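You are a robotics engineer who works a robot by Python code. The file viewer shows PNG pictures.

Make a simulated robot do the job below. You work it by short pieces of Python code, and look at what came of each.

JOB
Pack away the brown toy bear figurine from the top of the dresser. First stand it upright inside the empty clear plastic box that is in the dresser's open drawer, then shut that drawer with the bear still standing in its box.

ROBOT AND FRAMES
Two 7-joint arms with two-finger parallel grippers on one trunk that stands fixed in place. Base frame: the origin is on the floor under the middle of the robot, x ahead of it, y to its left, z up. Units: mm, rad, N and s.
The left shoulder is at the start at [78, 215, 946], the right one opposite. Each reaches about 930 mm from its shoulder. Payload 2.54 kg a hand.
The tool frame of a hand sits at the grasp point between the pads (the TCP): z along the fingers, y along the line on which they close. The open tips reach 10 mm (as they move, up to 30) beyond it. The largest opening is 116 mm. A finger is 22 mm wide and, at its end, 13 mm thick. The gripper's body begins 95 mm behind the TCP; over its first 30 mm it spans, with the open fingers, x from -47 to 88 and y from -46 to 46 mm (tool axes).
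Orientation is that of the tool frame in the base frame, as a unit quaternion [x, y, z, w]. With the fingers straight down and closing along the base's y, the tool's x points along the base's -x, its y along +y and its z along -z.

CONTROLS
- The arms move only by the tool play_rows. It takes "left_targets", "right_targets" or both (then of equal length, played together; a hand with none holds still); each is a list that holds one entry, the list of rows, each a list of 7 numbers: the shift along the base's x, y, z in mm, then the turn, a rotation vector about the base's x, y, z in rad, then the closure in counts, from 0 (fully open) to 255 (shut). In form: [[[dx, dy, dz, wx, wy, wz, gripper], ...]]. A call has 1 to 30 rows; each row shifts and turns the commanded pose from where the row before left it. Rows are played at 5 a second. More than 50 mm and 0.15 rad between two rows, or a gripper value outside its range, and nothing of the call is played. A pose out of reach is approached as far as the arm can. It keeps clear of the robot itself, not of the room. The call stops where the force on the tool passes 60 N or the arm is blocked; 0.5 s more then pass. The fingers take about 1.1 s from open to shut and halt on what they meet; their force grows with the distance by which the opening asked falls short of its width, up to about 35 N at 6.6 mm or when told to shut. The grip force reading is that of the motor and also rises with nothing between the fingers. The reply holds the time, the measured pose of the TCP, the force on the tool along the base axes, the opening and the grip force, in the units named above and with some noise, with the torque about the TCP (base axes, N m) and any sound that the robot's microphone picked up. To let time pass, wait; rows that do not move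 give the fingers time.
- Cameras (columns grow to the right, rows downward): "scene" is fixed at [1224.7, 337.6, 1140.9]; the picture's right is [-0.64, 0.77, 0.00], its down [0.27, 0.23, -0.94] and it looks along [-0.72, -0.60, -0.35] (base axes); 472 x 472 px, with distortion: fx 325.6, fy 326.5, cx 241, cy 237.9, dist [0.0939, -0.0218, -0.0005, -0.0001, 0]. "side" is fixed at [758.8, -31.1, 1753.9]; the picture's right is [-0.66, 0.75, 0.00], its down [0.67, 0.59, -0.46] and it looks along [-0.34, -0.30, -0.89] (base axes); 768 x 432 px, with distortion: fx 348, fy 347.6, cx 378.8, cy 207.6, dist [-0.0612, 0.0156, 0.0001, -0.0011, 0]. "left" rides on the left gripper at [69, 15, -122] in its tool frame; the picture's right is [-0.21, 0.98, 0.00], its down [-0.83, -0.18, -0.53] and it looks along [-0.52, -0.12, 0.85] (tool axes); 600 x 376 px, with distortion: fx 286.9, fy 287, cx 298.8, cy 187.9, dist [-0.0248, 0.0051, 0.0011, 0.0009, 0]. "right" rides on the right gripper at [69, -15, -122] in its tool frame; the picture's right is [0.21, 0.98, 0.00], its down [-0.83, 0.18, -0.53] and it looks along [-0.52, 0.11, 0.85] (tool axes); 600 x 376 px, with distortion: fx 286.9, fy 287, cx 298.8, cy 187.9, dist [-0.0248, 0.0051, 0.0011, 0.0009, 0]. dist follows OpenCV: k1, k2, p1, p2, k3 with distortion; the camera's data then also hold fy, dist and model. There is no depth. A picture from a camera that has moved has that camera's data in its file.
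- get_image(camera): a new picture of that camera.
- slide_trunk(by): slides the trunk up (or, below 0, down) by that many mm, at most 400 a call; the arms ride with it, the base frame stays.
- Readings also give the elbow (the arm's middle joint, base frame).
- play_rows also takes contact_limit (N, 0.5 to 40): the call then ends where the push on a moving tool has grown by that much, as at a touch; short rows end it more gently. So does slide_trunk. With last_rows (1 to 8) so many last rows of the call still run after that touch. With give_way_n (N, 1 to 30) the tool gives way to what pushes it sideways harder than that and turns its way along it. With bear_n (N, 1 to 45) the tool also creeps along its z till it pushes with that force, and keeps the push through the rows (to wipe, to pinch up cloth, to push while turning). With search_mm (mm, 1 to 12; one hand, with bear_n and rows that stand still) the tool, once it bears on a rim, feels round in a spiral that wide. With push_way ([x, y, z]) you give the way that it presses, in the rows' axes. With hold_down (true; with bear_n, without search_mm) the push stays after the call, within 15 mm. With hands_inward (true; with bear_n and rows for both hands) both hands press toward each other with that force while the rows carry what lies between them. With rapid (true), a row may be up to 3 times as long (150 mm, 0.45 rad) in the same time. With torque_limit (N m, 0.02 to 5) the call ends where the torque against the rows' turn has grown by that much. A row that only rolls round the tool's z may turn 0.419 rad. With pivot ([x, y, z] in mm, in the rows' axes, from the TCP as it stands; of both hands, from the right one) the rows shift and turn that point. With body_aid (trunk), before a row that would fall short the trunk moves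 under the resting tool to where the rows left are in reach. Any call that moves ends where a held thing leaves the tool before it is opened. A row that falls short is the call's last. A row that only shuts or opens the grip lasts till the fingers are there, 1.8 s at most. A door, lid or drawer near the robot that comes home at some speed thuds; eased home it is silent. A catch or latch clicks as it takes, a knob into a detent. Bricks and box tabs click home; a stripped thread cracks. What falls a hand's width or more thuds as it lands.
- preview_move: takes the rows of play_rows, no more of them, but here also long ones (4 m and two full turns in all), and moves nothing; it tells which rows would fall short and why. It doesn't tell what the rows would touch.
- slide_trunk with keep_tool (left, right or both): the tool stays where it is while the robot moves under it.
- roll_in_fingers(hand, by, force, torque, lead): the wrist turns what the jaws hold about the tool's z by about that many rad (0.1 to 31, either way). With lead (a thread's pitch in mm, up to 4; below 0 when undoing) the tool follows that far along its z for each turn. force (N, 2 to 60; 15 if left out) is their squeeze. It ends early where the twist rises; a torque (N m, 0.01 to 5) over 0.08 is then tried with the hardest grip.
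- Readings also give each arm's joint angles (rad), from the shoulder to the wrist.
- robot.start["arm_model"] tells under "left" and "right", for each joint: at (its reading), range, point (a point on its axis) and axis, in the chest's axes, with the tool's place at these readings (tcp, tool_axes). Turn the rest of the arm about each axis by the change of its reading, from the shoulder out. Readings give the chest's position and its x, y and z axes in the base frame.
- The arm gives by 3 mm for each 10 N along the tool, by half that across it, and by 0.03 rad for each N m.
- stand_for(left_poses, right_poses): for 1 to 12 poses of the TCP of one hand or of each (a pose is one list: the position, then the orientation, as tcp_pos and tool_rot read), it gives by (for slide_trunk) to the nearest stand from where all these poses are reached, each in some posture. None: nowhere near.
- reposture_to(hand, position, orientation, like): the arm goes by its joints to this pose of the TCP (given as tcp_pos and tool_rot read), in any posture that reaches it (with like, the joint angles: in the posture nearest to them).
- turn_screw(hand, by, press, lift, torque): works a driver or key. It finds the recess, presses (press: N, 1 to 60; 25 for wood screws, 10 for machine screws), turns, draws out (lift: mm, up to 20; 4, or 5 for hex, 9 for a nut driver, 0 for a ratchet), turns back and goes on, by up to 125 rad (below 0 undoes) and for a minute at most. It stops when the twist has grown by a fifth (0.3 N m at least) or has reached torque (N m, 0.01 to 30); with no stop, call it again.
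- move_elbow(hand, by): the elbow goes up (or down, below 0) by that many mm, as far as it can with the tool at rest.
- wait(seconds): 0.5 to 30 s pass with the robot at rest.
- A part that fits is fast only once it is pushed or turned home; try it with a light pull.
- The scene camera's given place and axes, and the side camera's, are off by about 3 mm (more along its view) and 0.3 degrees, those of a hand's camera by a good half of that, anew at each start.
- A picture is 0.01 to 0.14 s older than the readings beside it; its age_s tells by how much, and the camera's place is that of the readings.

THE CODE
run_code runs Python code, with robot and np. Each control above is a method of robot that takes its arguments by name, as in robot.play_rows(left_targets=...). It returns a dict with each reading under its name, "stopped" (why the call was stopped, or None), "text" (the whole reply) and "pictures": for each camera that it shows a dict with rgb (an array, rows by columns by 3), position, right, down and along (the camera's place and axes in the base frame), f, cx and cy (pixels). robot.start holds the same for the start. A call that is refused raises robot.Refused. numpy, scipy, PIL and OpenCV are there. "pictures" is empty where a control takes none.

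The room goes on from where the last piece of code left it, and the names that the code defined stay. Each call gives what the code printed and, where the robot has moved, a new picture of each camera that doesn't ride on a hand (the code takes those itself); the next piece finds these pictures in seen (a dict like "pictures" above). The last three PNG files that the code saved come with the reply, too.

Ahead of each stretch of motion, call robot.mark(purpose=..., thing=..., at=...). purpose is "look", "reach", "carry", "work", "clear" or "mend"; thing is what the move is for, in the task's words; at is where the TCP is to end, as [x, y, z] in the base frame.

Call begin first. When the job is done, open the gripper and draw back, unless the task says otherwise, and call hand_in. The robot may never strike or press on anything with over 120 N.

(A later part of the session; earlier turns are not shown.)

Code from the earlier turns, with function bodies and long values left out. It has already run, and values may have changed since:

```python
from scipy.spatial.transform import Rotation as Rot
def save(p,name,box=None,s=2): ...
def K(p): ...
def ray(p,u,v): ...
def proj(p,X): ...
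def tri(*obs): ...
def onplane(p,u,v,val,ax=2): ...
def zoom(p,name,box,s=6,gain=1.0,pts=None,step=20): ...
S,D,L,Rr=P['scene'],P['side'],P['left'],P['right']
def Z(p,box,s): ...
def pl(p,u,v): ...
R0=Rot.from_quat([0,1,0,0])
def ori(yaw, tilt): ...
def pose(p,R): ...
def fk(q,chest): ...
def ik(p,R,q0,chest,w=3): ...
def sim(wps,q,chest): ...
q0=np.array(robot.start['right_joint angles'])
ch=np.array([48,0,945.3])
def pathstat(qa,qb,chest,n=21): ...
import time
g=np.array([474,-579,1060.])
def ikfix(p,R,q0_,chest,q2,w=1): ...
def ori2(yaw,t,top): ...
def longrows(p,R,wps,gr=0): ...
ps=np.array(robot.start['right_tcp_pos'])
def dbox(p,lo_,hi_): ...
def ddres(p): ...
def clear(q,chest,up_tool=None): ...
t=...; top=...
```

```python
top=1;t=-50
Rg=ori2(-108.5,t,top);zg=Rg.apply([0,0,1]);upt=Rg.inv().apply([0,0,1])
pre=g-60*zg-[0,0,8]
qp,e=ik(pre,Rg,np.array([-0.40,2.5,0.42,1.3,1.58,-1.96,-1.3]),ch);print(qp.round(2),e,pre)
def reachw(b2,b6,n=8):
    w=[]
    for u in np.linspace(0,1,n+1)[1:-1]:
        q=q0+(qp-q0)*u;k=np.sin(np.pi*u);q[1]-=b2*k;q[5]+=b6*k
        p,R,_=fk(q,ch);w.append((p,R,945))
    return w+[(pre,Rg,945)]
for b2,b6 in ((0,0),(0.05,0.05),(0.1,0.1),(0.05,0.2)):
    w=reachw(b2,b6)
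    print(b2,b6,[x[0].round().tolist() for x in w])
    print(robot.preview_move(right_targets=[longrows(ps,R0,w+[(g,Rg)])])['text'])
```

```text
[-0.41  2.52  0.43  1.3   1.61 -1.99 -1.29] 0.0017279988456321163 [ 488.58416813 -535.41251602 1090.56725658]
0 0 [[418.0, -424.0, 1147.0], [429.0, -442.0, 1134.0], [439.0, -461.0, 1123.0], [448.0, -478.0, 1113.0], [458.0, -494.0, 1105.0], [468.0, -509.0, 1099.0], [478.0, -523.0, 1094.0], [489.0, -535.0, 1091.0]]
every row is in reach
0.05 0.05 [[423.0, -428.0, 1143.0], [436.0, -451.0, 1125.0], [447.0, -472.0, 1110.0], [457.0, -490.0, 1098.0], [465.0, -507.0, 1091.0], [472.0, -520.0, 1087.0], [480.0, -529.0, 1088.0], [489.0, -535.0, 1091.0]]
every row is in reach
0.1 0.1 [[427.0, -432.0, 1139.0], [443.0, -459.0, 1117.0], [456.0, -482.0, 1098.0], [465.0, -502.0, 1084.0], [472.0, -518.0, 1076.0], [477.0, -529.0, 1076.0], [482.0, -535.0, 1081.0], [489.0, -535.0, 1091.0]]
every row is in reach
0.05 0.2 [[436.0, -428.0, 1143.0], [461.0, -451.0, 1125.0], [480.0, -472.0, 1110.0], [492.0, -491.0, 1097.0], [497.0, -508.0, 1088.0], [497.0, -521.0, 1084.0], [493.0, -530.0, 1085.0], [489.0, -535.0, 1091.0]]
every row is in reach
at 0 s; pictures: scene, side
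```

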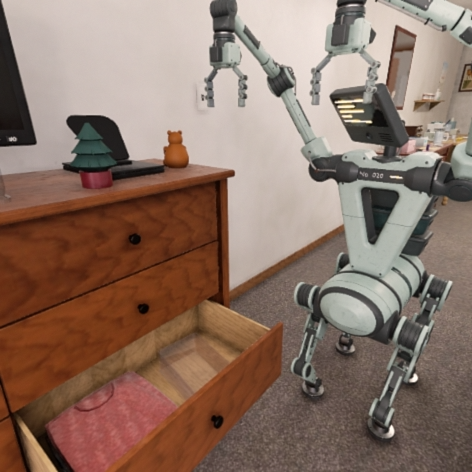

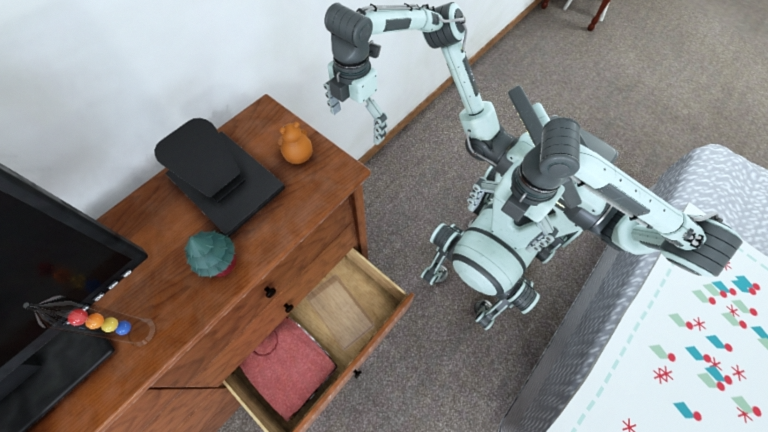

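```python
O=lambda yaw:ori2(yaw,-50,1)
wr=reachw(0.02,0.03,6)
def tst(c,show=True):
    w=wr+[(g-10*zg,Rg,945),(g-10*zg+[0,0,35],Rg,945)]+[(p,O(y),945) for p,y in c]
    print(len(w)-len(c),robot.preview_move(right_targets=[longrows(ps,R0,w)])['text'])
    if show:
        for p,y in c:
            W=np.array(p)-235*O(y).apply([0,0,1]);print('   ',p,y,'W',W.round(),'dSh',np.linalg.norm(W-[78,-215,945]).round(),'dPole',np.linalg.norm(W-[95,-565,945]).round())
tst([([450,-440,1100],-50),([415,-300,1080],10),([405,-240,990],33),([450,-200,860],35),([510,-195,730],25),([660,-280,560],-5),([670,-285,415],-5)])
tst([([450,-440,1100],-50),([415,-300,1080],10),([410,-240,990],30),([470,-190,880],25),([530,-190,730],15),([660,-280,560],-5),([670,-285,415],-5)])
tst([([450,-440,1100],-50),([415,-300,1080],10),([420,-215,990],30),([480,-160,880],25),([540,-170,730],15),([660,-280,560],-5),([670,-285,415],-5)])
```

```text
8 right hand would fall short: row 14, 15 (row 14: joint 1, 2 at its end (1 is at the shoulder); short by 48.0 mm and 0.105 rad; another posture of the arm reaches the last pose; with body_aid the robot looks for a place from which the rows are in reach)
    [450, -440, 1100] -50 W [ 334. -302. 1251.] dSh 409.0 dPole 469.0
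    [415, -300, 1080] 10 W [ 238. -331. 1231.] dSh 348.0 dPole 396.0
    [405, -240, 990] 33 W [ 254. -338. 1141.] dSh 291.0 dPole 339.0
    [450, -200, 860] 35 W [ 303. -303. 1011.] dSh 250.0 dPole 341.0
    [510, -195, 730] 25 W [ 347. -271.  881.] dSh 282.0 dPole 392.0
    [660, -280, 560] -5 W [ 481. -264.  711.] dSh 468.0 dPole 542.0
    [670, -285, 415] -5 W [ 491. -269.  566.] dSh 563.0 dPole 623.0
8 right hand would fall short: row 13, 14, 15 (row 13: joint 4 at its end (1 is at the shoulder); short by 141.0 mm and 0.157 rad; another posture of the arm reaches the last pose; with body_aid the robot looks for a place from which the rows are in reach)
    [450, -440, 1100] -50 W [ 334. -302. 1251.] dSh 409.0 dPole 469.0
    [415, -300, 1080] 10 W [ 238. -331. 1231.] dSh 348.0 dPole 396.0
    [410, -240, 990] 30 W [ 254. -330. 1141.] dSh 288.0 dPole 345.0
    [470, -190, 880] 25 W [ 307. -266. 1031.] dSh 250.0 dPole 376.0
    [530, -190, 730] 15 W [ 356. -237.  881.] dSh 286.0 dPole 424.0
    [660, -280, 560] -5 W [ 481. -264.  711.] dSh 468.0 dPole 542.0
    [670, -285, 415] -5 W [ 491. -269.  566.] dSh 563.0 dPole 623.0
8 right hand would fall short: row 14, 15 (row 14: joint 1, 2 at its end (1 is at the shoulder); short by 58.0 mm and 0.087 rad; another posture of the arm reaches the last pose; with body_aid the robot looks for a place from which the rows are in reach)
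    [450, -440, 1100] -50 W [ 334. -302. 1251.] dSh 409.0 dPole 469.0
    [415, -300, 1080] 10 W [ 238. -331. 1231.] dSh 348.0 dPole 396.0
    [420, -215, 990] 30 W [ 264. -305. 1141.] dSh 285.0 dPole 367.0
    [480, -160, 880] 25 W [ 317. -236. 1031.] dSh 255.0 dPole 406.0
    [540, -170, 730] 15 W [ 366. -217.  881.] dSh 295.0 dPole 446.0
    [660, -280, 560] -5 W [ 481. -264.  711.] dSh 468.0 dPole 542.0
    [670, -285, 415] -5 W [ 491. -269.  566.] dSh 563.0 dPole 623.0
at 0 s; pictures: scene, side
```

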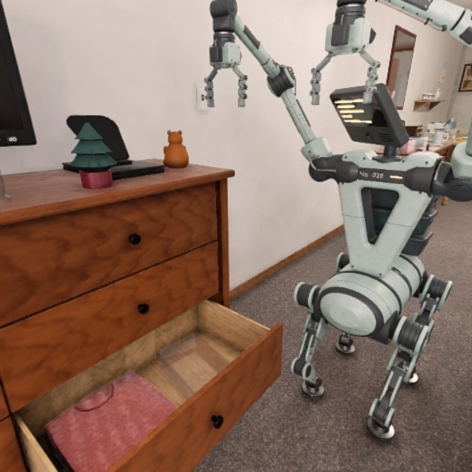

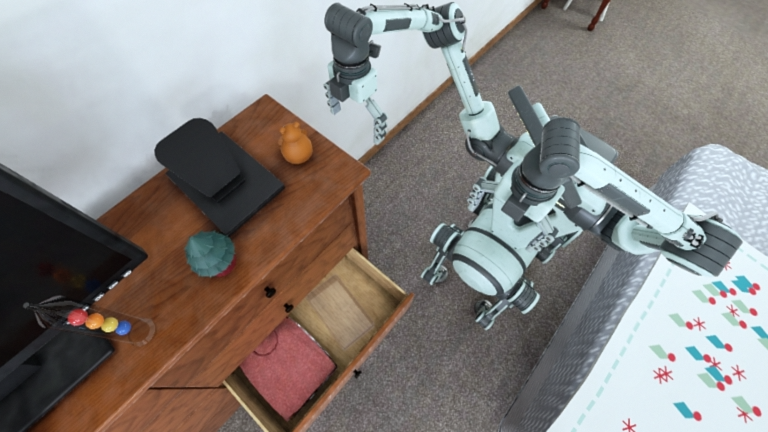

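```python
for nm,uv in (('tip',(918,507)),('tip',(918,750)),('rear',(795,625)),('rear',(802,878)),('2nd',(748,665)),('2nd',(617,795))):
    print(nm,onplane(*Z(Rr,(30,40),6)(*uv),-404.5-58,1)-ps)
t=-45
O=lambda yaw:ori2(yaw,-45,1)
Rg=O(-108.5);zg=Rg.apply([0,0,1]);upt=Rg.inv().apply([0,0,1])
g=np.array([474,-579,1058.])
pre=g-65*zg-[0,0,5]
qp,e=ik(pre,Rg,np.array([-0.38,2.5,0.42,1.25,1.65,-1.96,-1.35]),ch);print(qp.round(2),e,pre)
cmd={'p':ps.copy(),'R':R0}
def mkrows(wps,gr,step=40,ang=0.13,p=None,R=None):
    p=cmd['p'].copy() if p is None else p;R=cmd['R'] if R is None else R
    rows=[]
    for w in wps:
        dp=np.array(w[0],float)-p;rv=(w[1]*R.inv()).as_rotvec()
        n=max(1,int(np.ceil(max(np.linalg.norm(dp)/step,np.linalg.norm(rv)/ang))))
        rows+=[[*map(float,dp/n),*map(float,rv/n),gr] for _ in range(n)]
        p=np.array(w[0],float);R=w[1]
    return rows,p,R
def show(r):
    print('stopped',r['stopped'])
    for k in r:
        if k.startswith('right') or k in('time','chest position') or 'sound' in k or 'heard' in k: print(' ',k,r[k])
rows,p1,R1=mkrows(reachw(0.02,0.03,13),0,ang=0.148)
pv=robot.preview_move(right_targets=[rows])['text'];print(len(rows),pv)
if pv.startswith('every'):
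    robot.mark(purpose='reach',thing='brown toy bear figurine',at=[float(x) for x in g-12*zg])
    r=robot.play_rows(right_targets=[rows]);cmd.update(p=p1,R=R1);print(r['text'])
    H1=robot.get_image(camera='right')['pictures']['right'];save(H1,'r.png')
```

```text
tip [-15.3 -58.   -3.2]
tip [  6.1 -58.   -3.5]
rear [-15.8 -58.   19.9]
rear [  3.6 -58.   20.4]
2nd [-16.3 -58.   27. ]
2nd [-16.4 -58.   43.3]
[-0.4   2.53  0.43  1.23  1.67 -1.98 -1.33] 0.00236428282642899 [ 488.58393783 -535.41320432 1098.96194078]
13 every row is in reach
time: 3.1
left_tcp_pos: [404.9, -34.7, 1164.2]
left_tool_rot: [0.001, 1.0, 0.0, 0.0]
left_wrist_force: [-1.1, 0.6, -0.5]
left_ft_torque: [0.01, 0.01, 0.01]
left_opening: 116.2
left_finger_force: 0.1
left_joint angles: [2.571, 0.112, -1.67, 1.084, -0.649, 2.011, -2.004]
left_elbow: [267.8, 235.7, 1239.7]
right_tcp_pos: [488.3, -535.1, 1099.6]
right_tool_rot: [-0.539, 0.751, -0.222, -0.311]
right_wrist_force: [-0.3, -0.2, 0.6]
right_ft_torque: [0.01, -0.03, -0.01]
right_opening: 115.8
right_finger_force: 0.0
right_joint angles: [-0.384, 2.562, 0.372, 1.227, 1.719, -1.948, -1.337]
right_elbow: [205.2, -401.8, 1211.3]
right joints allow a turn about the tool's z of: [4.189, -1.571]
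trunk travel left (down, up): [-182.0, 107.0]
chest position: [47.8, 0.1, 945.2]
chest axes: [[1.0, 0.0001, 0.0003], [-0.0001, 1.0, -0.0001], [-0.0003, 0.0001, 1.0]]
at 3 s; pictures: scene, side, r.png
```

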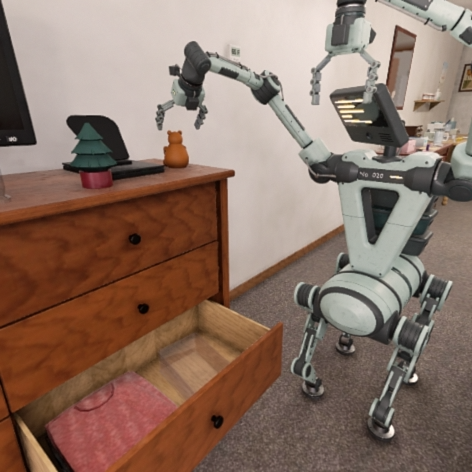

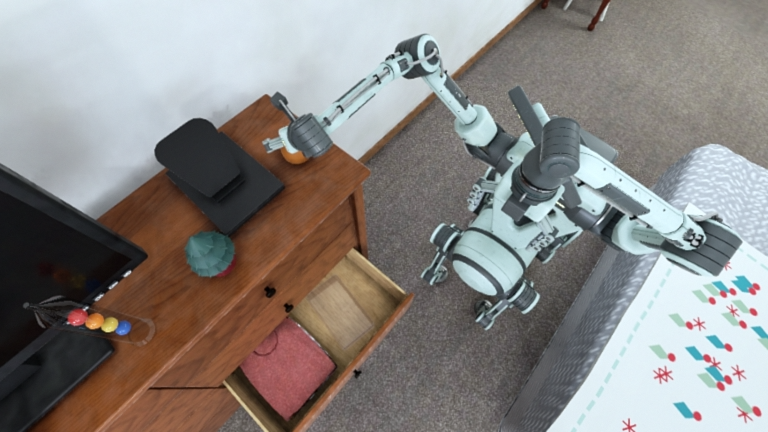

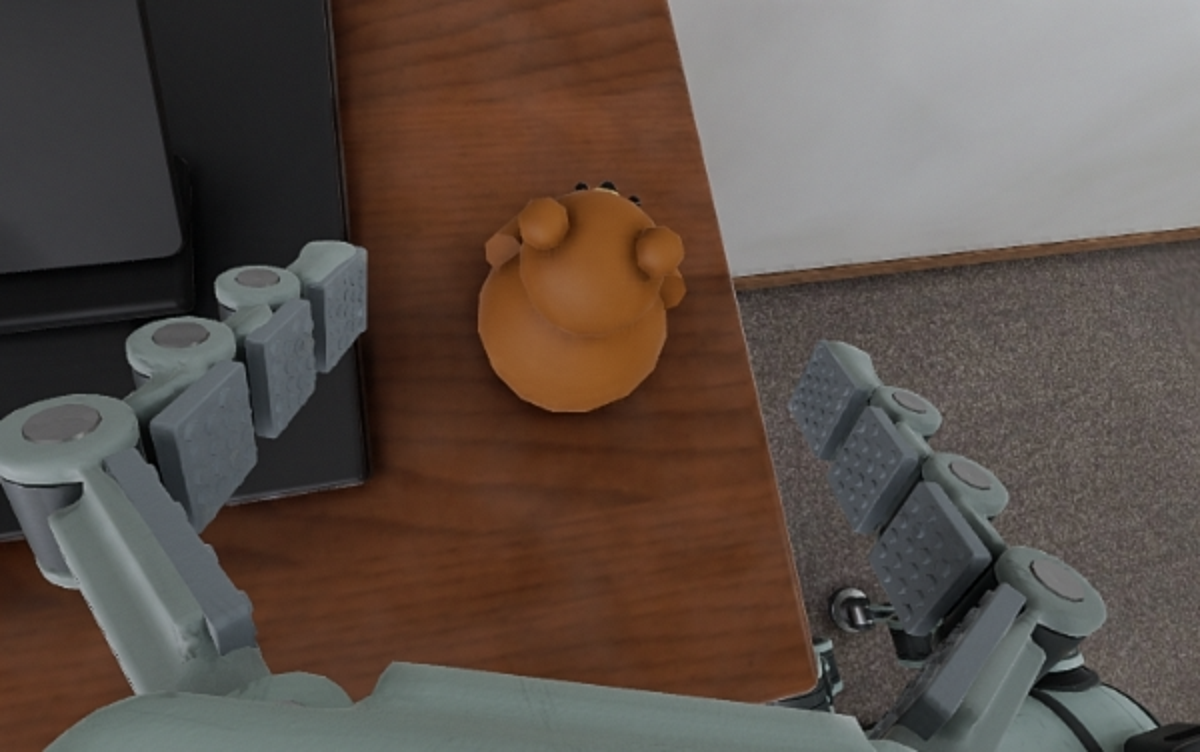

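```python
h=Z(H1,(0,0),2);r_=Z(Rr,(30,40),6);s=Z(S,(140,110),11)
def cone(pts):
    ds=np.array([ray(*p)[1] for p in pts]);n=np.linalg.lstsq(ds,np.ones(len(ds)),rcond=None)[0]
    a=np.arccos(1/np.linalg.norm(n));p=pts[0][0]
    return (p,*proj(p,p['position']+100*n)[0]),a
c1,a1=cone([h(595,189),h(520,265),h(592,337),h(543,317),h(648,312),h(640,207)])
c2,a2=cone([r_(340,460),r_(163,610),r_(230,740),r_(530,550),r_(215,500),r_(450,487)])
X,e=tri(c1,c2);print('head',X,e,'r',np.linalg.norm(X-H1['position'])*np.sin(a1),np.linalg.norm(X-Rr['position'])*np.sin(a2))
print('with scene',tri(c1,c2,s(386,318)))
print('earR',tri(h(660,251),r_(305,588)),'nose',tri(h(608,187),r_(157,515)),'eyeR',tri(h(634,202),r_(185,518)))
print('ears',onplane(*h(660,251),1078),onplane(*h(543,223),1078))
Rn=Rot.from_quat(r['right_tool_rot']);pn=np.array(r['right_tcp_pos'])
print('head in tool',Rn.inv().apply(X-pn))
def intool(p,u,v,y):
    o,d=ray(p,u,v);o=Rn.inv().apply(o-pn);d=Rn.inv().apply(d);return (o+d*(y-o[1])/d[1]).round(1)
for y in (58,60,62):
    print(y,[intool(*h(*uv),-y) for uv in((366,248),(366,331),(325,290),(327,372))],[intool(*h(*uv),y) for uv in((820,341),(789,404),(862,388),(822,458))])
```

```text
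head [ 475.1 -577.6 1051.8] [0.6, 0.6] r 24.762300031237295 23.905142549674782
with scene (array([ 476. , -576.9, 1056.9]), [1.8, 3.5, 4.3])
earR (array([ 458.2, -571. , 1073.4]), [0.2, 0.2]) nose (array([ 464.3, -607. , 1049.7]), [0.3, 0.3]) eyeR (array([ 458.8, -595.6, 1059.2]), [0.4, 0.4])
ears [ 460.  -568.8 1078. ] [ 493.5 -581.1 1078. ]
head in tool [-2.24429106 -1.21590252 65.25959499]
58 [array([ 12.2, -58. ,   6.9]), array([-10.3, -58. ,   7.3]), array([ 12. , -58. , -16.7]), array([ -7.3, -58. , -17.2])] [array([ 9.8, 58. , 11.7]), array([-11.2,  58. ,  12. ]), array([ 12.2,  58. , -14.3]), array([ -9. ,  58. , -13.9])]
60 [array([  9.6, -60. ,  12.8]), array([-13.9, -60. ,  13.2]), array([  9.4, -60. , -11.9]), array([-10.8, -60. , -12.4])] [array([ 8.2, 60. , 15.4]), array([-13.4,  60. ,  15.7]), array([ 10.6,  60. , -11.3]), array([-11.2,  60. , -10.9])]
62 [array([  7. , -62. ,  18.7]), array([-17.6, -62. ,  19.2]), array([  6.8, -62. ,  -7.1]), array([-14.3, -62. ,  -7.6])] [array([ 6.6, 62. , 19.1]), array([-15.5,  62. ,  19.4]), array([ 9.1, 62. , -8.4]), array([-13.3,  62. ,  -8. ])]
at 3 s; pictures: none, as the robot has not moved
```

```python
head=np.array([475.3,-577.5,1054.5]);G=head-11*zg
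rows,p1,R1=mkrows([(G,Rg)],0,step=12)
for i,rw in enumerate(rows): rw[6]=int(85*(i+1)/len(rows))
rows+=[[0]*6+[c] for c in (120,150,185)]+[[0]*6+[185]]
robot.mark(purpose='reach',thing='brown toy bear figurine',at=[float(x) for x in G])
r=robot.play_rows(right_targets=[rows]);cmd.update(p=p1,R=R1);show(r)
H2=robot.get_image(camera='right')['pictures']['right'];save(H2,'r.png')
S2=robot.get_image(camera='scene')['pictures']['scene'];zoom(S2,'c.png',(130,70,250,190),s=8)
```

```text
stopped None
  time 6.7
  right_tcp_pos [477.6, -569.3, 1063.2]
  right_tool_rot [-0.539, 0.75, -0.222, -0.312]
  right_wrist_force [1.0, 0.8, -0.8]
  right_mean force [0.29, 0.12, 0.07]
  right_ft_torque [0.02, -0.03, -0.01]
  right_opening 49.2
  right_finger_force 32.9
  right_joint angles [-0.351, 2.47, 0.319, 1.321, 1.663, -1.89, -1.306]
  right_elbow [194.3, -428.1, 1198.6]
  right joints allow a turn about the tool's z of [4.189, -1.571]
  chest position [48.0, 0.0, 945.2]
at 7 s; pictures: scene, side, r.png, c.png
```

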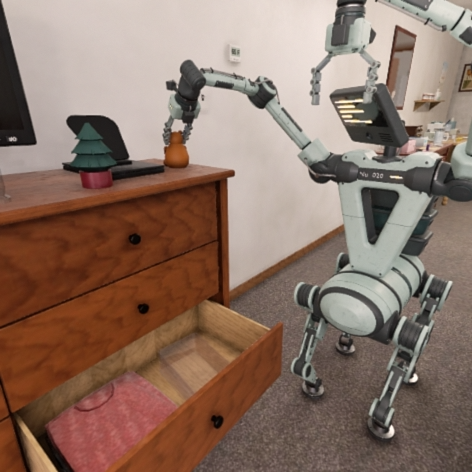

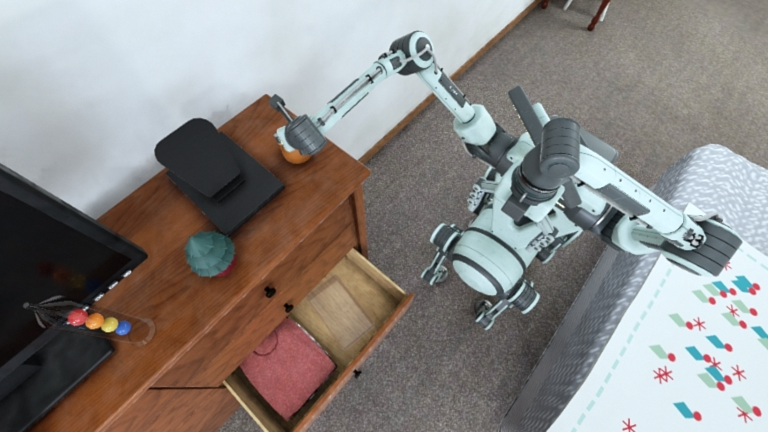

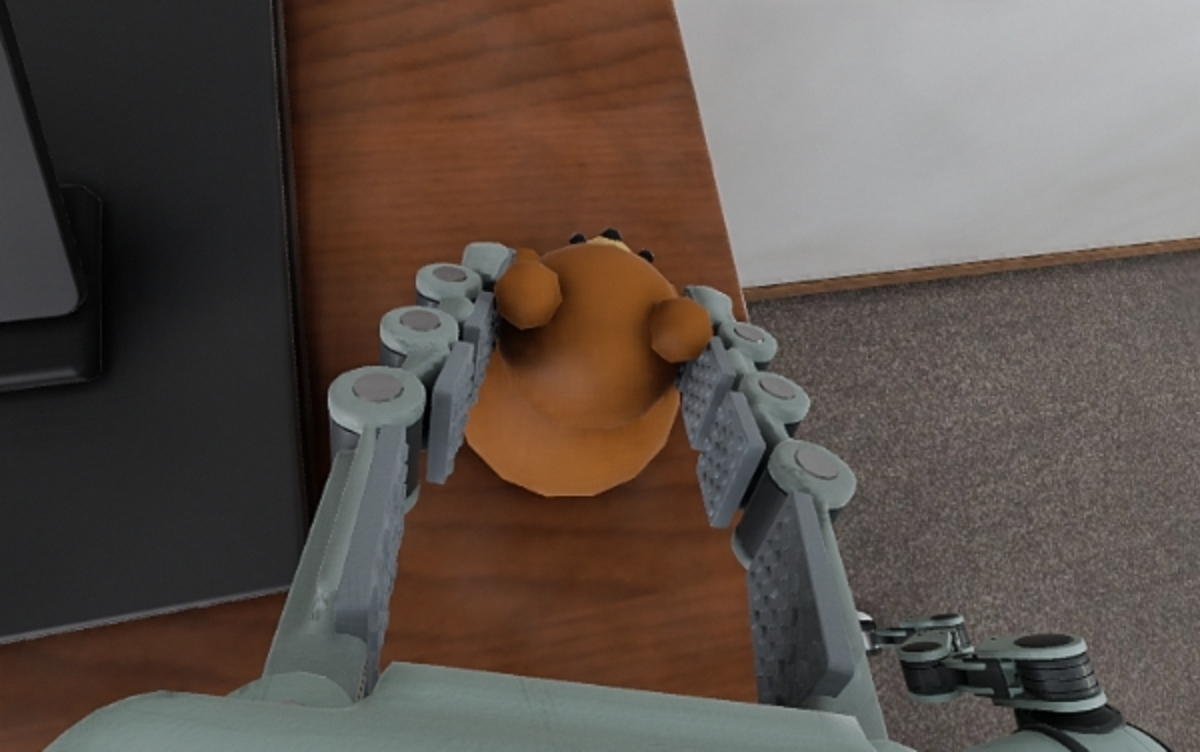

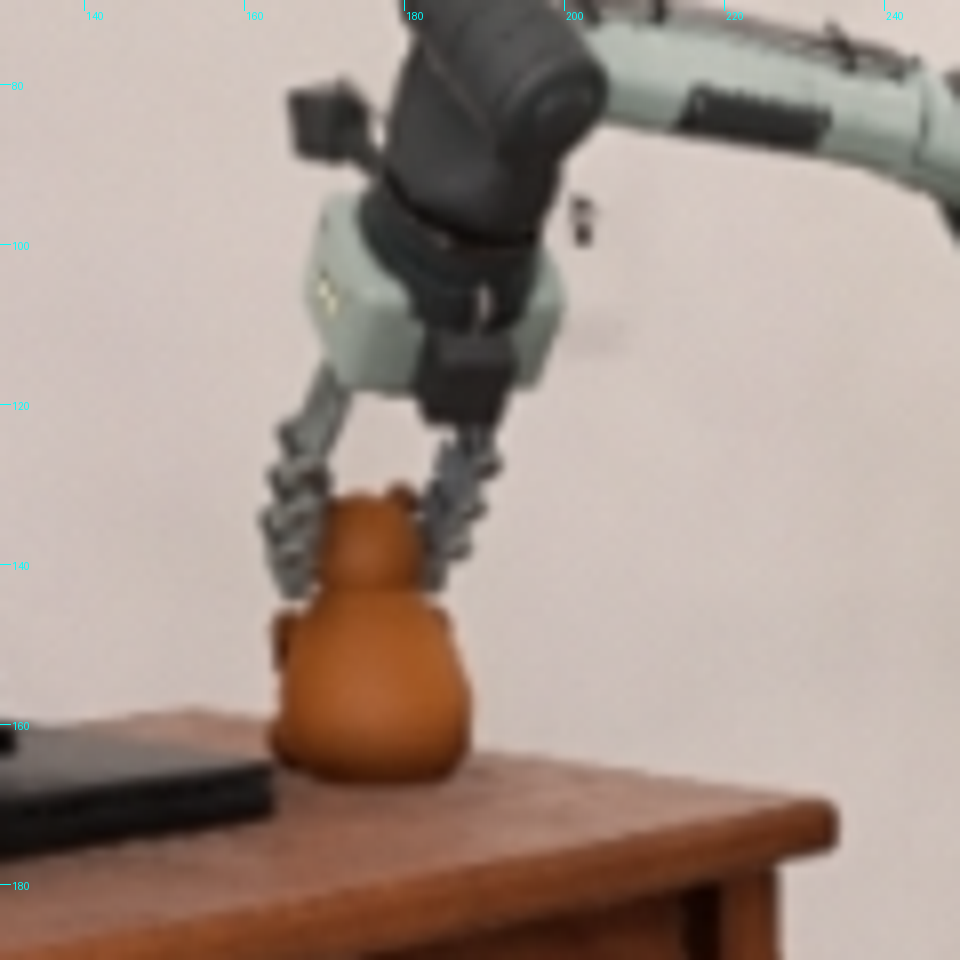

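```python
from scipy.interpolate import PchipInterpolator
def smooth(keys,gr,step=38,ang=0.125,ease=True,Of=None):
    Of=Of or (lambda v:O(v[0]))
    Kk=np.array(keys,float)
    seg=np.maximum(np.linalg.norm(np.diff(Kk[:,:3],axis=0),axis=1)/step,np.radians(np.linalg.norm(np.diff(Kk[:,3:],axis=0),axis=1))/ang)
    s_=np.r_[0,np.cumsum(seg)];f=PchipInterpolator(s_,Kk)
    n=int(np.ceil(s_[-1]))+2
    wts=np.ones(n);wts[[0,-1]]=.35;wts[[1,-2]]=.7
    u=np.cumsum(wts)/wts.sum()*s_[-1]
    return [(v[:3],Of(v[3:]),945) for v in f(u)]
qn=np.array(r['right_joint angles'])
wA=smooth([[*G,-108.5],[G[0],G[1]+8,1100,-105],[452,-440,1105,-50],[418,-300,1090,8],[410,-235,1010,28],[415,-222,960,32]],185)
q=qn
for w in wA:
    q,e=ik(w[0],w[1],q,ch);print(w[0].round(),round(e,1),q.round(2),clear(q,ch,upt))
qa=q
rows,p1,R1=mkrows(wA,185,step=49,ang=.149);print(len(rows),robot.preview_move(right_targets=[rows])['text'])
for pB,yB in (([480,-160,760],35),([490,-150,720],30),([470,-140,720],40),([470,-170,800],40),([500,-130,700],30)):
    qb,e2=ik(np.array(pB,float),O(yB),np.array([.5,1.0,0.1,2.4,1.4,-1.4,-2.7]),ch)
    cs=[clear(qa+(qb-qa)*u,ch,upt) for u in np.linspace(0,1,9)]
    print(pB,yB,round(e2),qb.round(2),{k:(min if k!='tilt' else max)(c[k] for c in cs) for k in ('fore','wr','hand','bear','tilt')})
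```

```text
[ 478. -568. 1079.] 0.0 [-0.34  2.48  0.33  1.3   1.66 -1.9  -1.35] {'elb': 250, 'fore': 218, 'wr': 177, 'hand': 96, 'bear': -6, 'tilt': 0}
[ 478. -562. 1100.] 0.0 [-0.32  2.5   0.34  1.28  1.66 -1.9  -1.41] {'elb': 258, 'fore': 232, 'wr': 198, 'hand': 117, 'bear': 15, 'tilt': 0}
[ 477. -551. 1102.] 0.0 [-0.27  2.49  0.36  1.36  1.65 -1.88 -1.43] {'elb': 268, 'fore': 236, 'wr': 200, 'hand': 119, 'bear': 17, 'tilt': 0}
[ 475. -537. 1103.] 0.0 [-0.21  2.46  0.38  1.45  1.64 -1.85 -1.46] {'elb': 280, 'fore': 240, 'wr': 201, 'hand': 120, 'bear': 18, 'tilt': 0}
[ 472. -522. 1104.] 0.0 [-0.15  2.43  0.4   1.55  1.63 -1.82 -1.5 ] {'elb': 291, 'fore': 244, 'wr': 202, 'hand': 121, 'bear': 19, 'tilt': 0}
[ 468. -505. 1104.] 0.0 [-0.08  2.4   0.42  1.64  1.63 -1.79 -1.56] {'elb': 300, 'fore': 246, 'wr': 202, 'hand': 122, 'bear': 19, 'tilt': 0}
[ 463. -487. 1105.] 0.0 [-0.02  2.36  0.44  1.73  1.62 -1.76 -1.62] {'elb': 308, 'fore': 250, 'wr': 203, 'hand': 122, 'bear': 20, 'tilt': 0}
[ 459. -469. 1105.] 0.0 [ 0.03  2.31  0.47  1.8   1.63 -1.73 -1.7 ] {'elb': 313, 'fore': 253, 'wr': 204, 'hand': 122, 'bear': 20, 'tilt': 0}
[ 455. -452. 1105.] 0.0 [ 0.08  2.26  0.5   1.87  1.64 -1.7  -1.77] {'elb': 315, 'fore': 257, 'wr': 205, 'hand': 122, 'bear': 20, 'tilt': 0}
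[ 451. -435. 1105.] 0.0 [ 0.12  2.22  0.52  1.92  1.65 -1.68 -1.85] {'elb': 316, 'fore': 260, 'wr': 206, 'hand': 122, 'bear': 20, 'tilt': 0}
[ 447. -419. 1105.] 0.0 [ 0.16  2.17  0.55  1.96  1.68 -1.66 -1.92] {'elb': 314, 'fore': 262, 'wr': 208, 'hand': 122, 'bear': 20, 'tilt': 0}
[ 443. -403. 1104.] 0.0 [ 0.19  2.13  0.58  2.    1.7  -1.64 -2.  ] {'elb': 311, 'fore': 264, 'wr': 209, 'hand': 121, 'bear': 19, 'tilt': 0}
[ 438. -387. 1103.] 0.0 [ 0.21  2.08  0.6   2.03  1.73 -1.61 -2.09] {'elb': 307, 'fore': 265, 'wr': 211, 'hand': 120, 'bear': 18, 'tilt': 0}
[ 434. -370. 1101.] 0.0 [ 0.23  2.04  0.63  2.05  1.77 -1.59 -2.17] {'elb': 301, 'fore': 265, 'wr': 212, 'hand': 119, 'bear': 19, 'tilt': 0}
[ 429. -353. 1099.] 0.0 [ 0.24  2.    0.66  2.07  1.81 -1.57 -2.26] {'elb': 295, 'fore': 264, 'wr': 212, 'hand': 116, 'bear': 24, 'tilt': 0}
[ 425. -336. 1096.] 0.0 [ 0.24  1.96  0.68  2.09  1.86 -1.54 -2.34] {'elb': 290, 'fore': 262, 'wr': 212, 'hand': 114, 'bear': 32, 'tilt': 0}
[ 421. -317. 1093.] 0.0 [ 0.23  1.93  0.71  2.11  1.91 -1.51 -2.42] {'elb': 284, 'fore': 259, 'wr': 212, 'hand': 111, 'bear': 43, 'tilt': 0}
[ 418. -297. 1089.] 0.0 [ 0.22  1.91  0.73  2.12  1.97 -1.47 -2.51] {'elb': 279, 'fore': 255, 'wr': 210, 'hand': 110, 'bear': 57, 'tilt': 0}
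[ 414. -272. 1069.] 0.0 [ 0.2   1.86  0.74  2.18  2.   -1.41 -2.59] {'elb': 268, 'fore': 240, 'wr': 195, 'hand': 104, 'bear': 71, 'tilt': 0}
[ 411. -247. 1034.] 0.0 [ 0.16  1.79  0.72  2.27  2.   -1.34 -2.65] {'elb': 255, 'fore': 214, 'wr': 169, 'hand': 102, 'bear': 90, 'tilt': 0}
[ 410. -231.  999.] 0.0 [ 0.13  1.73  0.69  2.34  1.97 -1.28 -2.69] {'elb': 245, 'fore': 187, 'wr': 144, 'hand': 105, 'bear': 106, 'tilt': 0}
[ 413. -224.  973.] 0.0 [ 0.1   1.69  0.66  2.39  1.91 -1.24 -2.71] {'elb': 238, 'fore': 167, 'wr': 125, 'hand': 92, 'bear': 115, 'tilt': 0}
[ 415. -222.  960.] 0.0 [ 0.08  1.66  0.64  2.41  1.88 -1.23 -2.71] {'elb': 235, 'fore': 156, 'wr': 116, 'hand': 87, 'bear': 120, 'tilt': 0}
23 every row is in reach
[480, -160, 760] 35 0 [ 0.36  0.93 -0.26  2.46  1.   -1.39 -2.8 ] {'fore': 46, 'wr': 38, 'hand': 42, 'bear': 104, 'tilt': 2}
[490, -150, 720] 30 0 [ 0.3   0.85 -0.36  2.44  0.78 -1.37 -2.74] {'fore': 43, 'wr': 32, 'hand': 39, 'bear': 97, 'tilt': 2}
[470, -140, 720] 40 0 [ 0.26  0.9  -0.31  2.45  0.94 -1.29 -2.9 ] {'fore': 43, 'wr': 34, 'hand': 40, 'bear': 107, 'tilt': 2}
[470, -170, 800] 40 0 [ 0.43  0.98 -0.16  2.45  1.22 -1.42 -2.88] {'fore': 49, 'wr': 43, 'hand': 44, 'bear': 109, 'tilt': 2}
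[500, -130, 700] 30 0 [ 0.32  0.78 -0.45  2.39  0.68 -1.37 -2.74] {'fore': 34, 'wr': 26, 'hand': 32, 'bear': 94, 'tilt': 3}
at 7 s; pictures: scene, side
```

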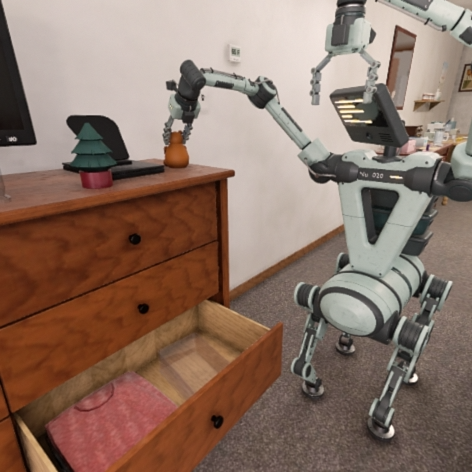

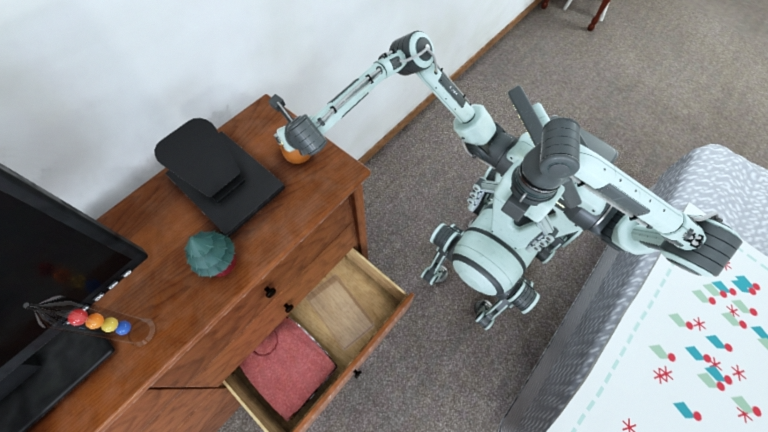

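```python
robot.mark(purpose='carry',thing='brown toy bear figurine',at=[660.,-300.,420.])
r=robot.play_rows(right_targets=[rows]);cmd.update(p=p1,R=R1);show(r)
H3=robot.get_image(camera='right')['pictures']['right'];save(H3,'r.png')
```

```text
stopped None
  time 11.7
  right_tcp_pos [414.3, -222.8, 960.9]
  right_tool_rot [0.888, 0.255, 0.367, -0.106]
  right_wrist_force [0.1, -0.1, -2.3]
  right_ft_torque [-0.02, 0.02, -0.07]
  right_opening 49.2
  right_finger_force 33.2
  right_joint angles [0.11, 1.656, 0.611, 2.416, 1.881, -1.234, -2.712]
  right_elbow [92.4, -561.0, 985.1]
  right joints allow a turn about the tool's z of [6.283, -0.175]
  chest position [48.1, 0.0, 945.2]
at 12 s; pictures: scene, side, r.png
```

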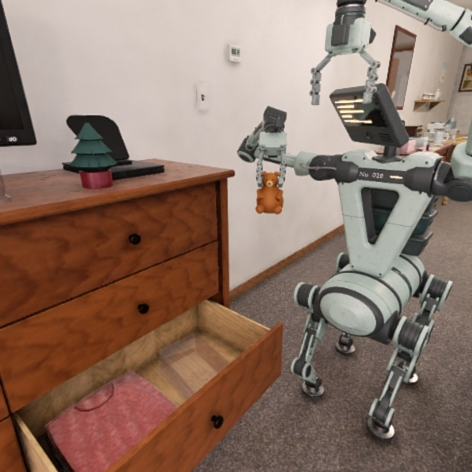

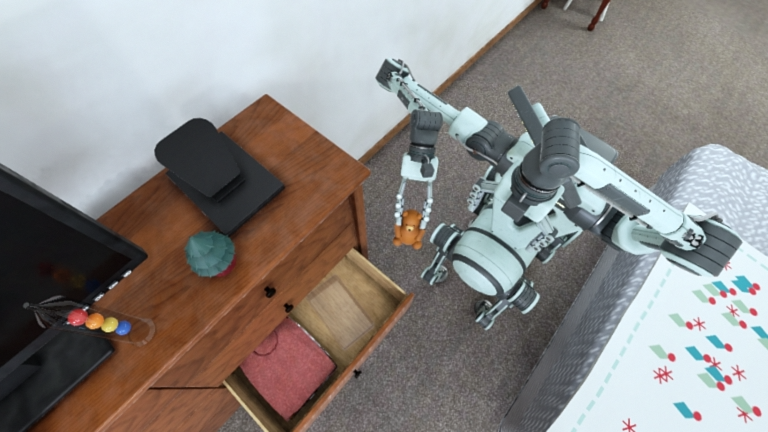

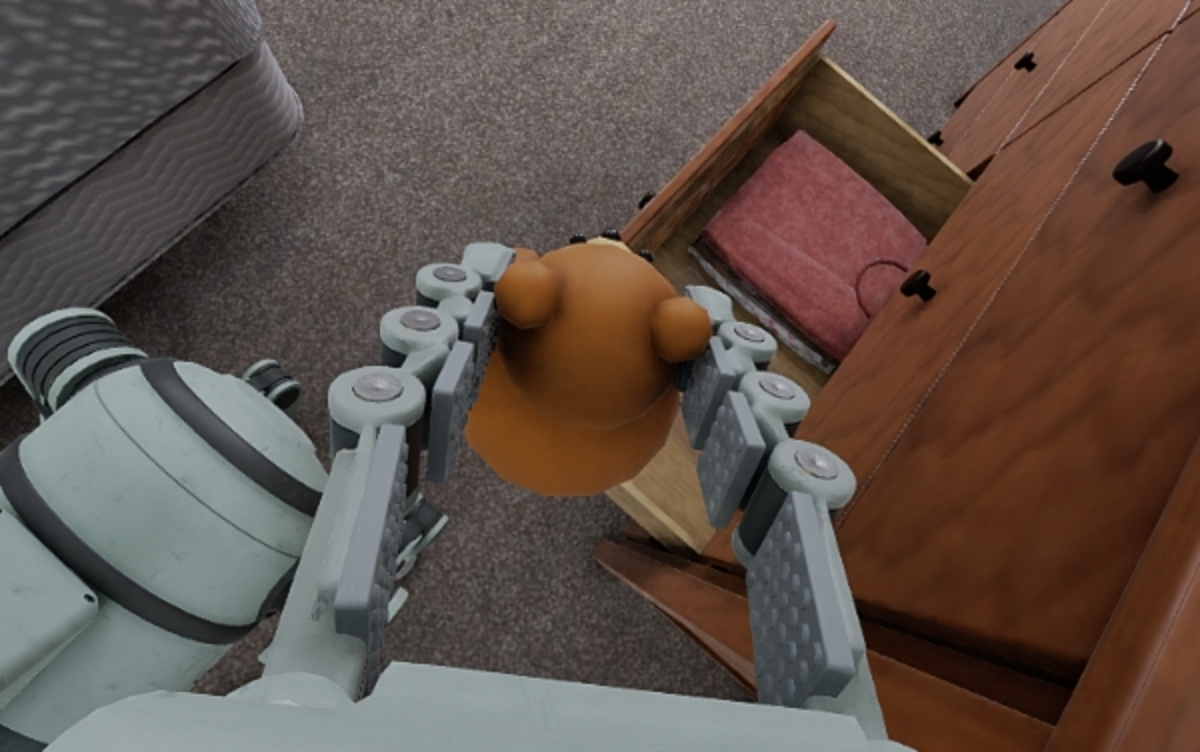

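```python
qa=np.array(r['right_joint angles'])
out=[]
for pB,yB in (([475,-165,780],33),([480,-160,750],30),([465,-170,820],35),([460,-150,760],40),([470,-140,720],35)):
  for q1 in (0.0,0.3,0.6):
    qb,e2=ik(np.array(pB,float),O(yB),np.array([q1,1.05,0.0,2.45,1.1,-1.2,-2.7]),ch)
    cs=[clear(qa+(qb-qa)*u,ch,upt) for u in np.linspace(0,1,9)]
    q=qb;c2=[];em=0
    for w in smooth([[*pB,yB],[570,-205,650,15],[650,-280,560,-3],[662,-295,425,-5]],185):
        q,e=ik(w[0],w[1],q,ch);em=max(em,e);c2.append(clear(q,ch,upt))
    print(pB,yB,round(e2),qb.round(2),[min(c[k] for c in cs) for k in ('fore','wr','hand')],'|',round(em),q.round(2),fk(q,ch)[2][3].round(),[min(c[k] for c in c2) for k in ('elb','fore','wr','hand')])
```

```text
[475, -165, 780] 33 0 [ 0.41  0.94 -0.25  2.48  1.03 -1.44 -2.74] [55, 45, 48] | 0 [ 0.26  0.5  -0.47  1.41  0.14 -0.75 -2.53] [ 175. -376.  649.] [160, 45, 73, 42]
[475, -165, 780] 33 0 [ 0.43  0.98 -0.27  2.48  1.04 -1.41 -2.72] [56, 46, 49] | 0 [ 0.27  0.52 -0.5   1.41  0.14 -0.75 -2.5 ] [ 177. -381.  653.] [158, 42, 73, 42]
[475, -165, 780] 33 0 [ 0.45  1.02 -0.31  2.48  1.05 -1.37 -2.69] [57, 48, 50] | 0 [ 0.28  0.54 -0.54  1.41  0.15 -0.75 -2.46] [ 180. -387.  657.] [156, 39, 73, 42]
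[480, -160, 750] 30 0 [ 0.34  0.89 -0.3   2.48  0.88 -1.42 -2.71] [51, 41, 45] | 0 [ 0.25  0.5  -0.46  1.41  0.14 -0.75 -2.54] [ 174. -374.  648.] [161, 46, 73, 42]
[480, -160, 750] 30 0 [ 0.36  0.93 -0.33  2.48  0.89 -1.39 -2.68] [52, 42, 46] | 0 [ 0.27  0.52 -0.49  1.41  0.14 -0.75 -2.51] [ 176. -380.  652.] [159, 43, 73, 42]
[480, -160, 750] 30 0 [ 0.39  0.97 -0.37  2.48  0.9  -1.36 -2.65] [52, 43, 47] | 0 [ 0.28  0.54 -0.53  1.41  0.15 -0.75 -2.46] [ 180. -387.  657.] [156, 39, 73, 42]
[465, -170, 820] 35 0 [ 0.53  0.99 -0.2   2.49  1.2  -1.49 -2.73] [61, 53, 53] | 0 [ 0.27  0.51 -0.49  1.41  0.14 -0.75 -2.51] [ 176. -379.  651.] [150, 43, 73, 42]
[465, -170, 820] 35 0 [ 0.54  1.02 -0.22  2.49  1.21 -1.46 -2.72] [62, 54, 54] | 0 [ 0.27  0.53 -0.51  1.41  0.15 -0.75 -2.48] [ 178. -383.  654.] [152, 41, 73, 42]
[465, -170, 820] 35 0 [ 0.56  1.06 -0.25  2.49  1.22 -1.43 -2.7 ] [62, 55, 55] | 0 [ 0.29  0.55 -0.55  1.41  0.15 -0.74 -2.45] [ 181. -389.  658.] [155, 38, 73, 42]
[460, -150, 760] 40 0 [ 0.33  0.96 -0.24  2.49  1.07 -1.35 -2.86] [53, 46, 48] | 0 [ 0.25  0.49 -0.45  1.41  0.14 -0.75 -2.55] [ 173. -373.  647.] [162, 47, 73, 42]
[460, -150, 760] 40 0 [ 0.34  0.99 -0.27  2.49  1.08 -1.32 -2.84] [54, 47, 49] | 0 [ 0.26  0.51 -0.48  1.41  0.14 -0.75 -2.52] [ 176. -378.  651.] [160, 44, 73, 42]
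[460, -150, 760] 40 0 [ 0.37  1.04 -0.31  2.49  1.08 -1.28 -2.81] [54, 48, 50] | 0 [ 0.28  0.53 -0.52  1.41  0.15 -0.75 -2.48] [ 178. -384.  655.] [157, 41, 73, 42]
[470, -140, 720] 35 0 [ 0.26  0.87 -0.33  2.48  0.84 -1.35 -2.8 ] [49, 39, 44] | 0 [ 0.25  0.48 -0.44  1.41  0.14 -0.76 -2.56] [ 173. -370.  646.] [162, 48, 73, 42]
[470, -140, 720] 35 0 [ 0.28  0.91 -0.37  2.48  0.84 -1.31 -2.77] [49, 40, 45] | 0 [ 0.26  0.51 -0.47  1.41  0.14 -0.75 -2.52] [ 175. -377.  650.] [160, 45, 73, 42]
[470, -140, 720] 35 0 [ 0.32  0.95 -0.41  2.48  0.85 -1.28 -2.73] [50, 41, 46] | 0 [ 0.28  0.53 -0.52  1.41  0.15 -0.75 -2.48] [ 179. -384.  655.] [157, 41, 73, 42]
at 12 s; pictures: none, as the robot has not moved
```

```python
pB=np.array([472,-168,800.]);yB=35
qb,e2=ik(pB,O(yB),np.array([0.1,1.05,0.0,2.45,1.1,-1.2,-2.7]),ch);print(qb.round(2),e2)
robot.mark(purpose='carry',thing='brown toy bear figurine',at=[660.,-300.,420.])
try:
    r=robot.reposture_to(hand='right',position=pB.tolist(),orientation=O(yB).as_quat().tolist(),like=qb.tolist());cmd.update(p=pB,R=O(yB));show(r)
except robot.Refused as ex: print('refused',ex)
H4=robot.get_image(camera='right')['pictures']['right'];save(H4,'r.png')
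```

```text
[ 0.47  0.98 -0.22  2.48  1.14 -1.45 -2.75] 0.05198797042523195
stopped None
  time 13.8
  right_tcp_pos [471.3, -168.8, 799.1]
  right_tool_rot [0.882, 0.279, 0.363, -0.115]
  right_wrist_force [-0.4, 0.0, -4.1]
  right_ft_torque [0.02, -0.01, -0.02]
  right_opening 49.2
  right_finger_force 33.0
  right_joint angles [0.492, 1.023, -0.262, 2.475, 1.145, -1.407, -2.735]
  right_elbow [184.8, -509.0, 791.7]
  chest position [48.1, 0.0, 945.4]
at 14 s; pictures: scene, side, r.png
```

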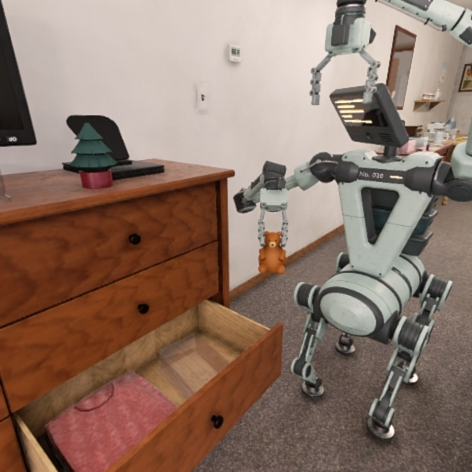

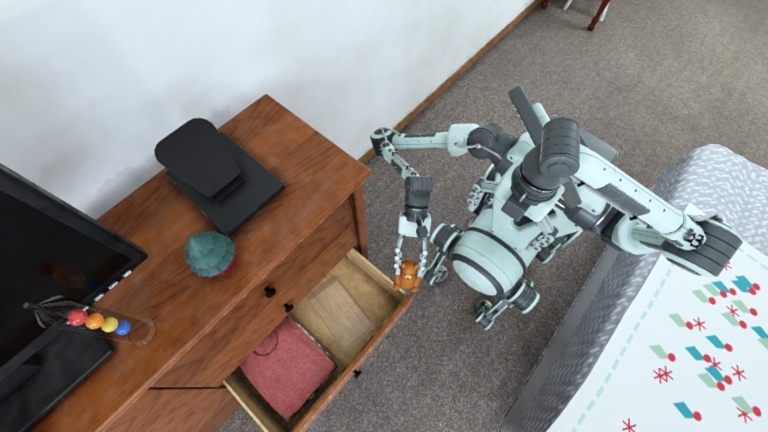

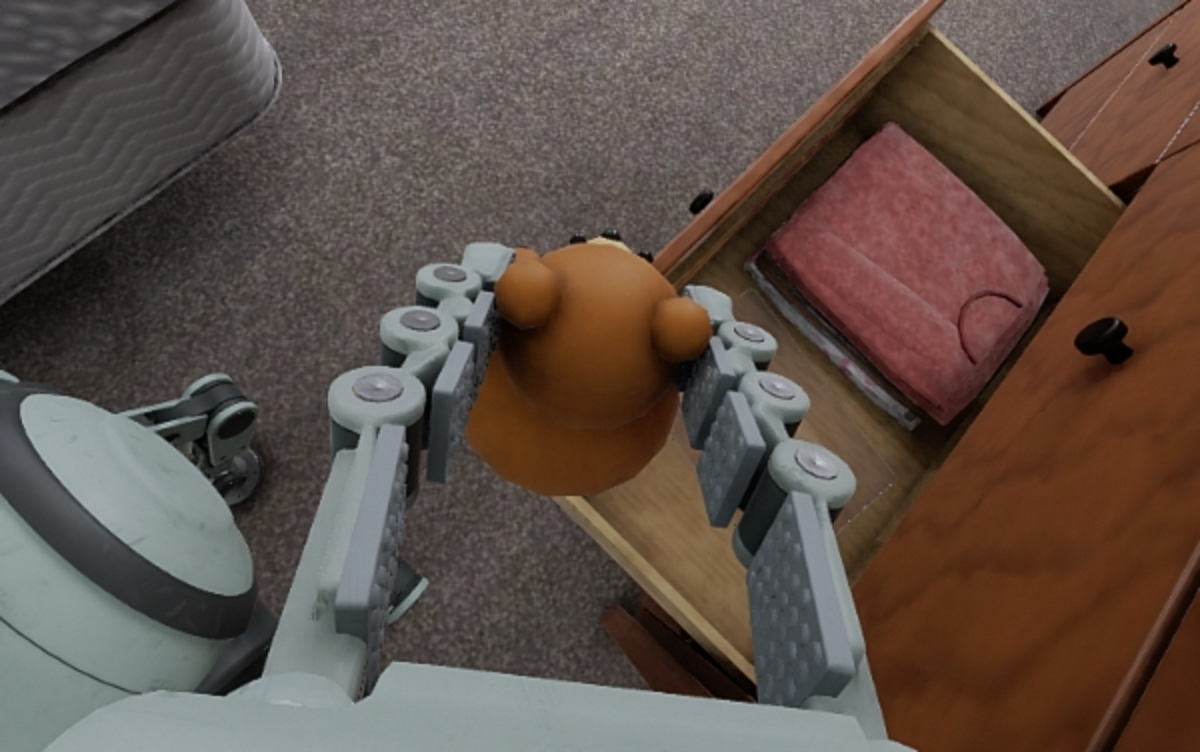

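```python
w=smooth([[*pB,yB],[570,-215,700,14],[640,-275,610,-6],[657,-290,530,-10]],185)
q=np.array(r['right_joint angles'])
for x in w:
    q,e=ik(x[0],x[1],q,ch);print(x[0].round(),round(e,1),q.round(2),clear(q,ch,upt))
rows,p1,R1=mkrows(w,185,step=49,ang=.149);pv=robot.preview_move(right_targets=[rows])['text'];print(len(rows),pv)
if pv.startswith('every'):
    robot.mark(purpose='carry',thing='brown toy bear figurine',at=[659.,-290.,420.])
    r=robot.play_rows(right_targets=[rows]);cmd.update(p=p1,R=R1);show(r)
    H5=robot.get_image(camera='right')['pictures']['right'];zoom(H5,'r.png',(0,0,600,376),s=2.5,gain=1.8,step=50)
    D5=robot.get_image(camera='side')['pictures']['side'];zoom(D5,'a.png',(270,230,430,390),s=7,gain=1.4)
    L5=robot.get_image(camera='left')['pictures']['left'];zoom(L5,'b.png',(150,50,330,200),s=7,gain=1.3)
```

```text
[ 481. -171.  792.] 0.0 [ 0.48  1.01 -0.28  2.46  1.1  -1.4  -2.72] {'elb': 157, 'fore': 63, 'wr': 85, 'hand': 117, 'bear': 182, 'tilt': 0}
[ 499. -178.  775.] 0.0 [ 0.46  0.99 -0.31  2.42  1.01 -1.38 -2.7 ] {'elb': 158, 'fore': 63, 'wr': 84, 'hand': 116, 'bear': 175, 'tilt': 0}
[ 523. -189.  751.] 0.0 [ 0.43  0.95 -0.36  2.36  0.88 -1.36 -2.67] {'elb': 158, 'fore': 67, 'wr': 85, 'hand': 115, 'bear': 164, 'tilt': 0}
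[ 546. -201.  727.] 0.0 [ 0.41  0.91 -0.4   2.3   0.77 -1.34 -2.63] {'elb': 157, 'fore': 63, 'wr': 92, 'hand': 113, 'bear': 152, 'tilt': 0}
[ 568. -214.  702.] 0.0 [ 0.39  0.87 -0.43  2.23  0.66 -1.32 -2.59] {'elb': 156, 'fore': 58, 'wr': 102, 'hand': 112, 'bear': 139, 'tilt': 0}
[ 590. -230.  678.] 0.0 [ 0.39  0.82 -0.45  2.15  0.55 -1.31 -2.54] {'elb': 153, 'fore': 53, 'wr': 103, 'hand': 103, 'bear': 123, 'tilt': 0}
[ 612. -249.  655.] 0.0 [ 0.38  0.78 -0.47  2.06  0.45 -1.29 -2.49] {'elb': 149, 'fore': 48, 'wr': 103, 'hand': 88, 'bear': 104, 'tilt': 0}
[ 631. -266.  630.] 0.0 [ 0.38  0.73 -0.48  1.96  0.36 -1.27 -2.44] {'elb': 146, 'fore': 44, 'wr': 98, 'hand': 71, 'bear': 87, 'tilt': 0}
[ 643. -278.  601.] 0.0 [ 0.37  0.7  -0.49  1.88  0.29 -1.22 -2.41] {'elb': 146, 'fore': 43, 'wr': 94, 'hand': 59, 'bear': 75, 'tilt': 0}
[ 652. -285.  568.] 0.0 [ 0.35  0.66 -0.51  1.79  0.23 -1.16 -2.38] {'elb': 148, 'fore': 43, 'wr': 90, 'hand': 51, 'bear': 68, 'tilt': 0}
[ 656. -289.  543.] 0.0 [ 0.34  0.64 -0.52  1.73  0.19 -1.1  -2.36] {'elb': 150, 'fore': 45, 'wr': 88, 'hand': 47, 'bear': 64, 'tilt': 0}
[ 657. -290.  530.] 0.0 [ 0.33  0.63 -0.52  1.7   0.18 -1.07 -2.36] {'elb': 151, 'fore': 46, 'wr': 88, 'hand': 46, 'bear': 63, 'tilt': 0}
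12 every row is in reach
stopped None
  time 17.3
  right_tcp_pos [657.9, -290.6, 531.7]
  right_tool_rot [0.921, -0.079, 0.38, 0.034]
  right_wrist_force [0.6, -0.4, -1.9]
  right_ft_torque [0.0, -0.01, 0.0]
  right_opening 49.2
  right_finger_force 33.1
  right_joint angles [0.337, 0.63, -0.529, 1.696, 0.182, -1.072, -2.358]
  right_elbow [190.0, -414.2, 679.8]
  right joints allow a turn about the tool's z of [2.269, -1.92]
  chest position [48.2, -0.1, 945.3]
at 17 s; pictures: scene, side, r.png, a.png, b.png
```

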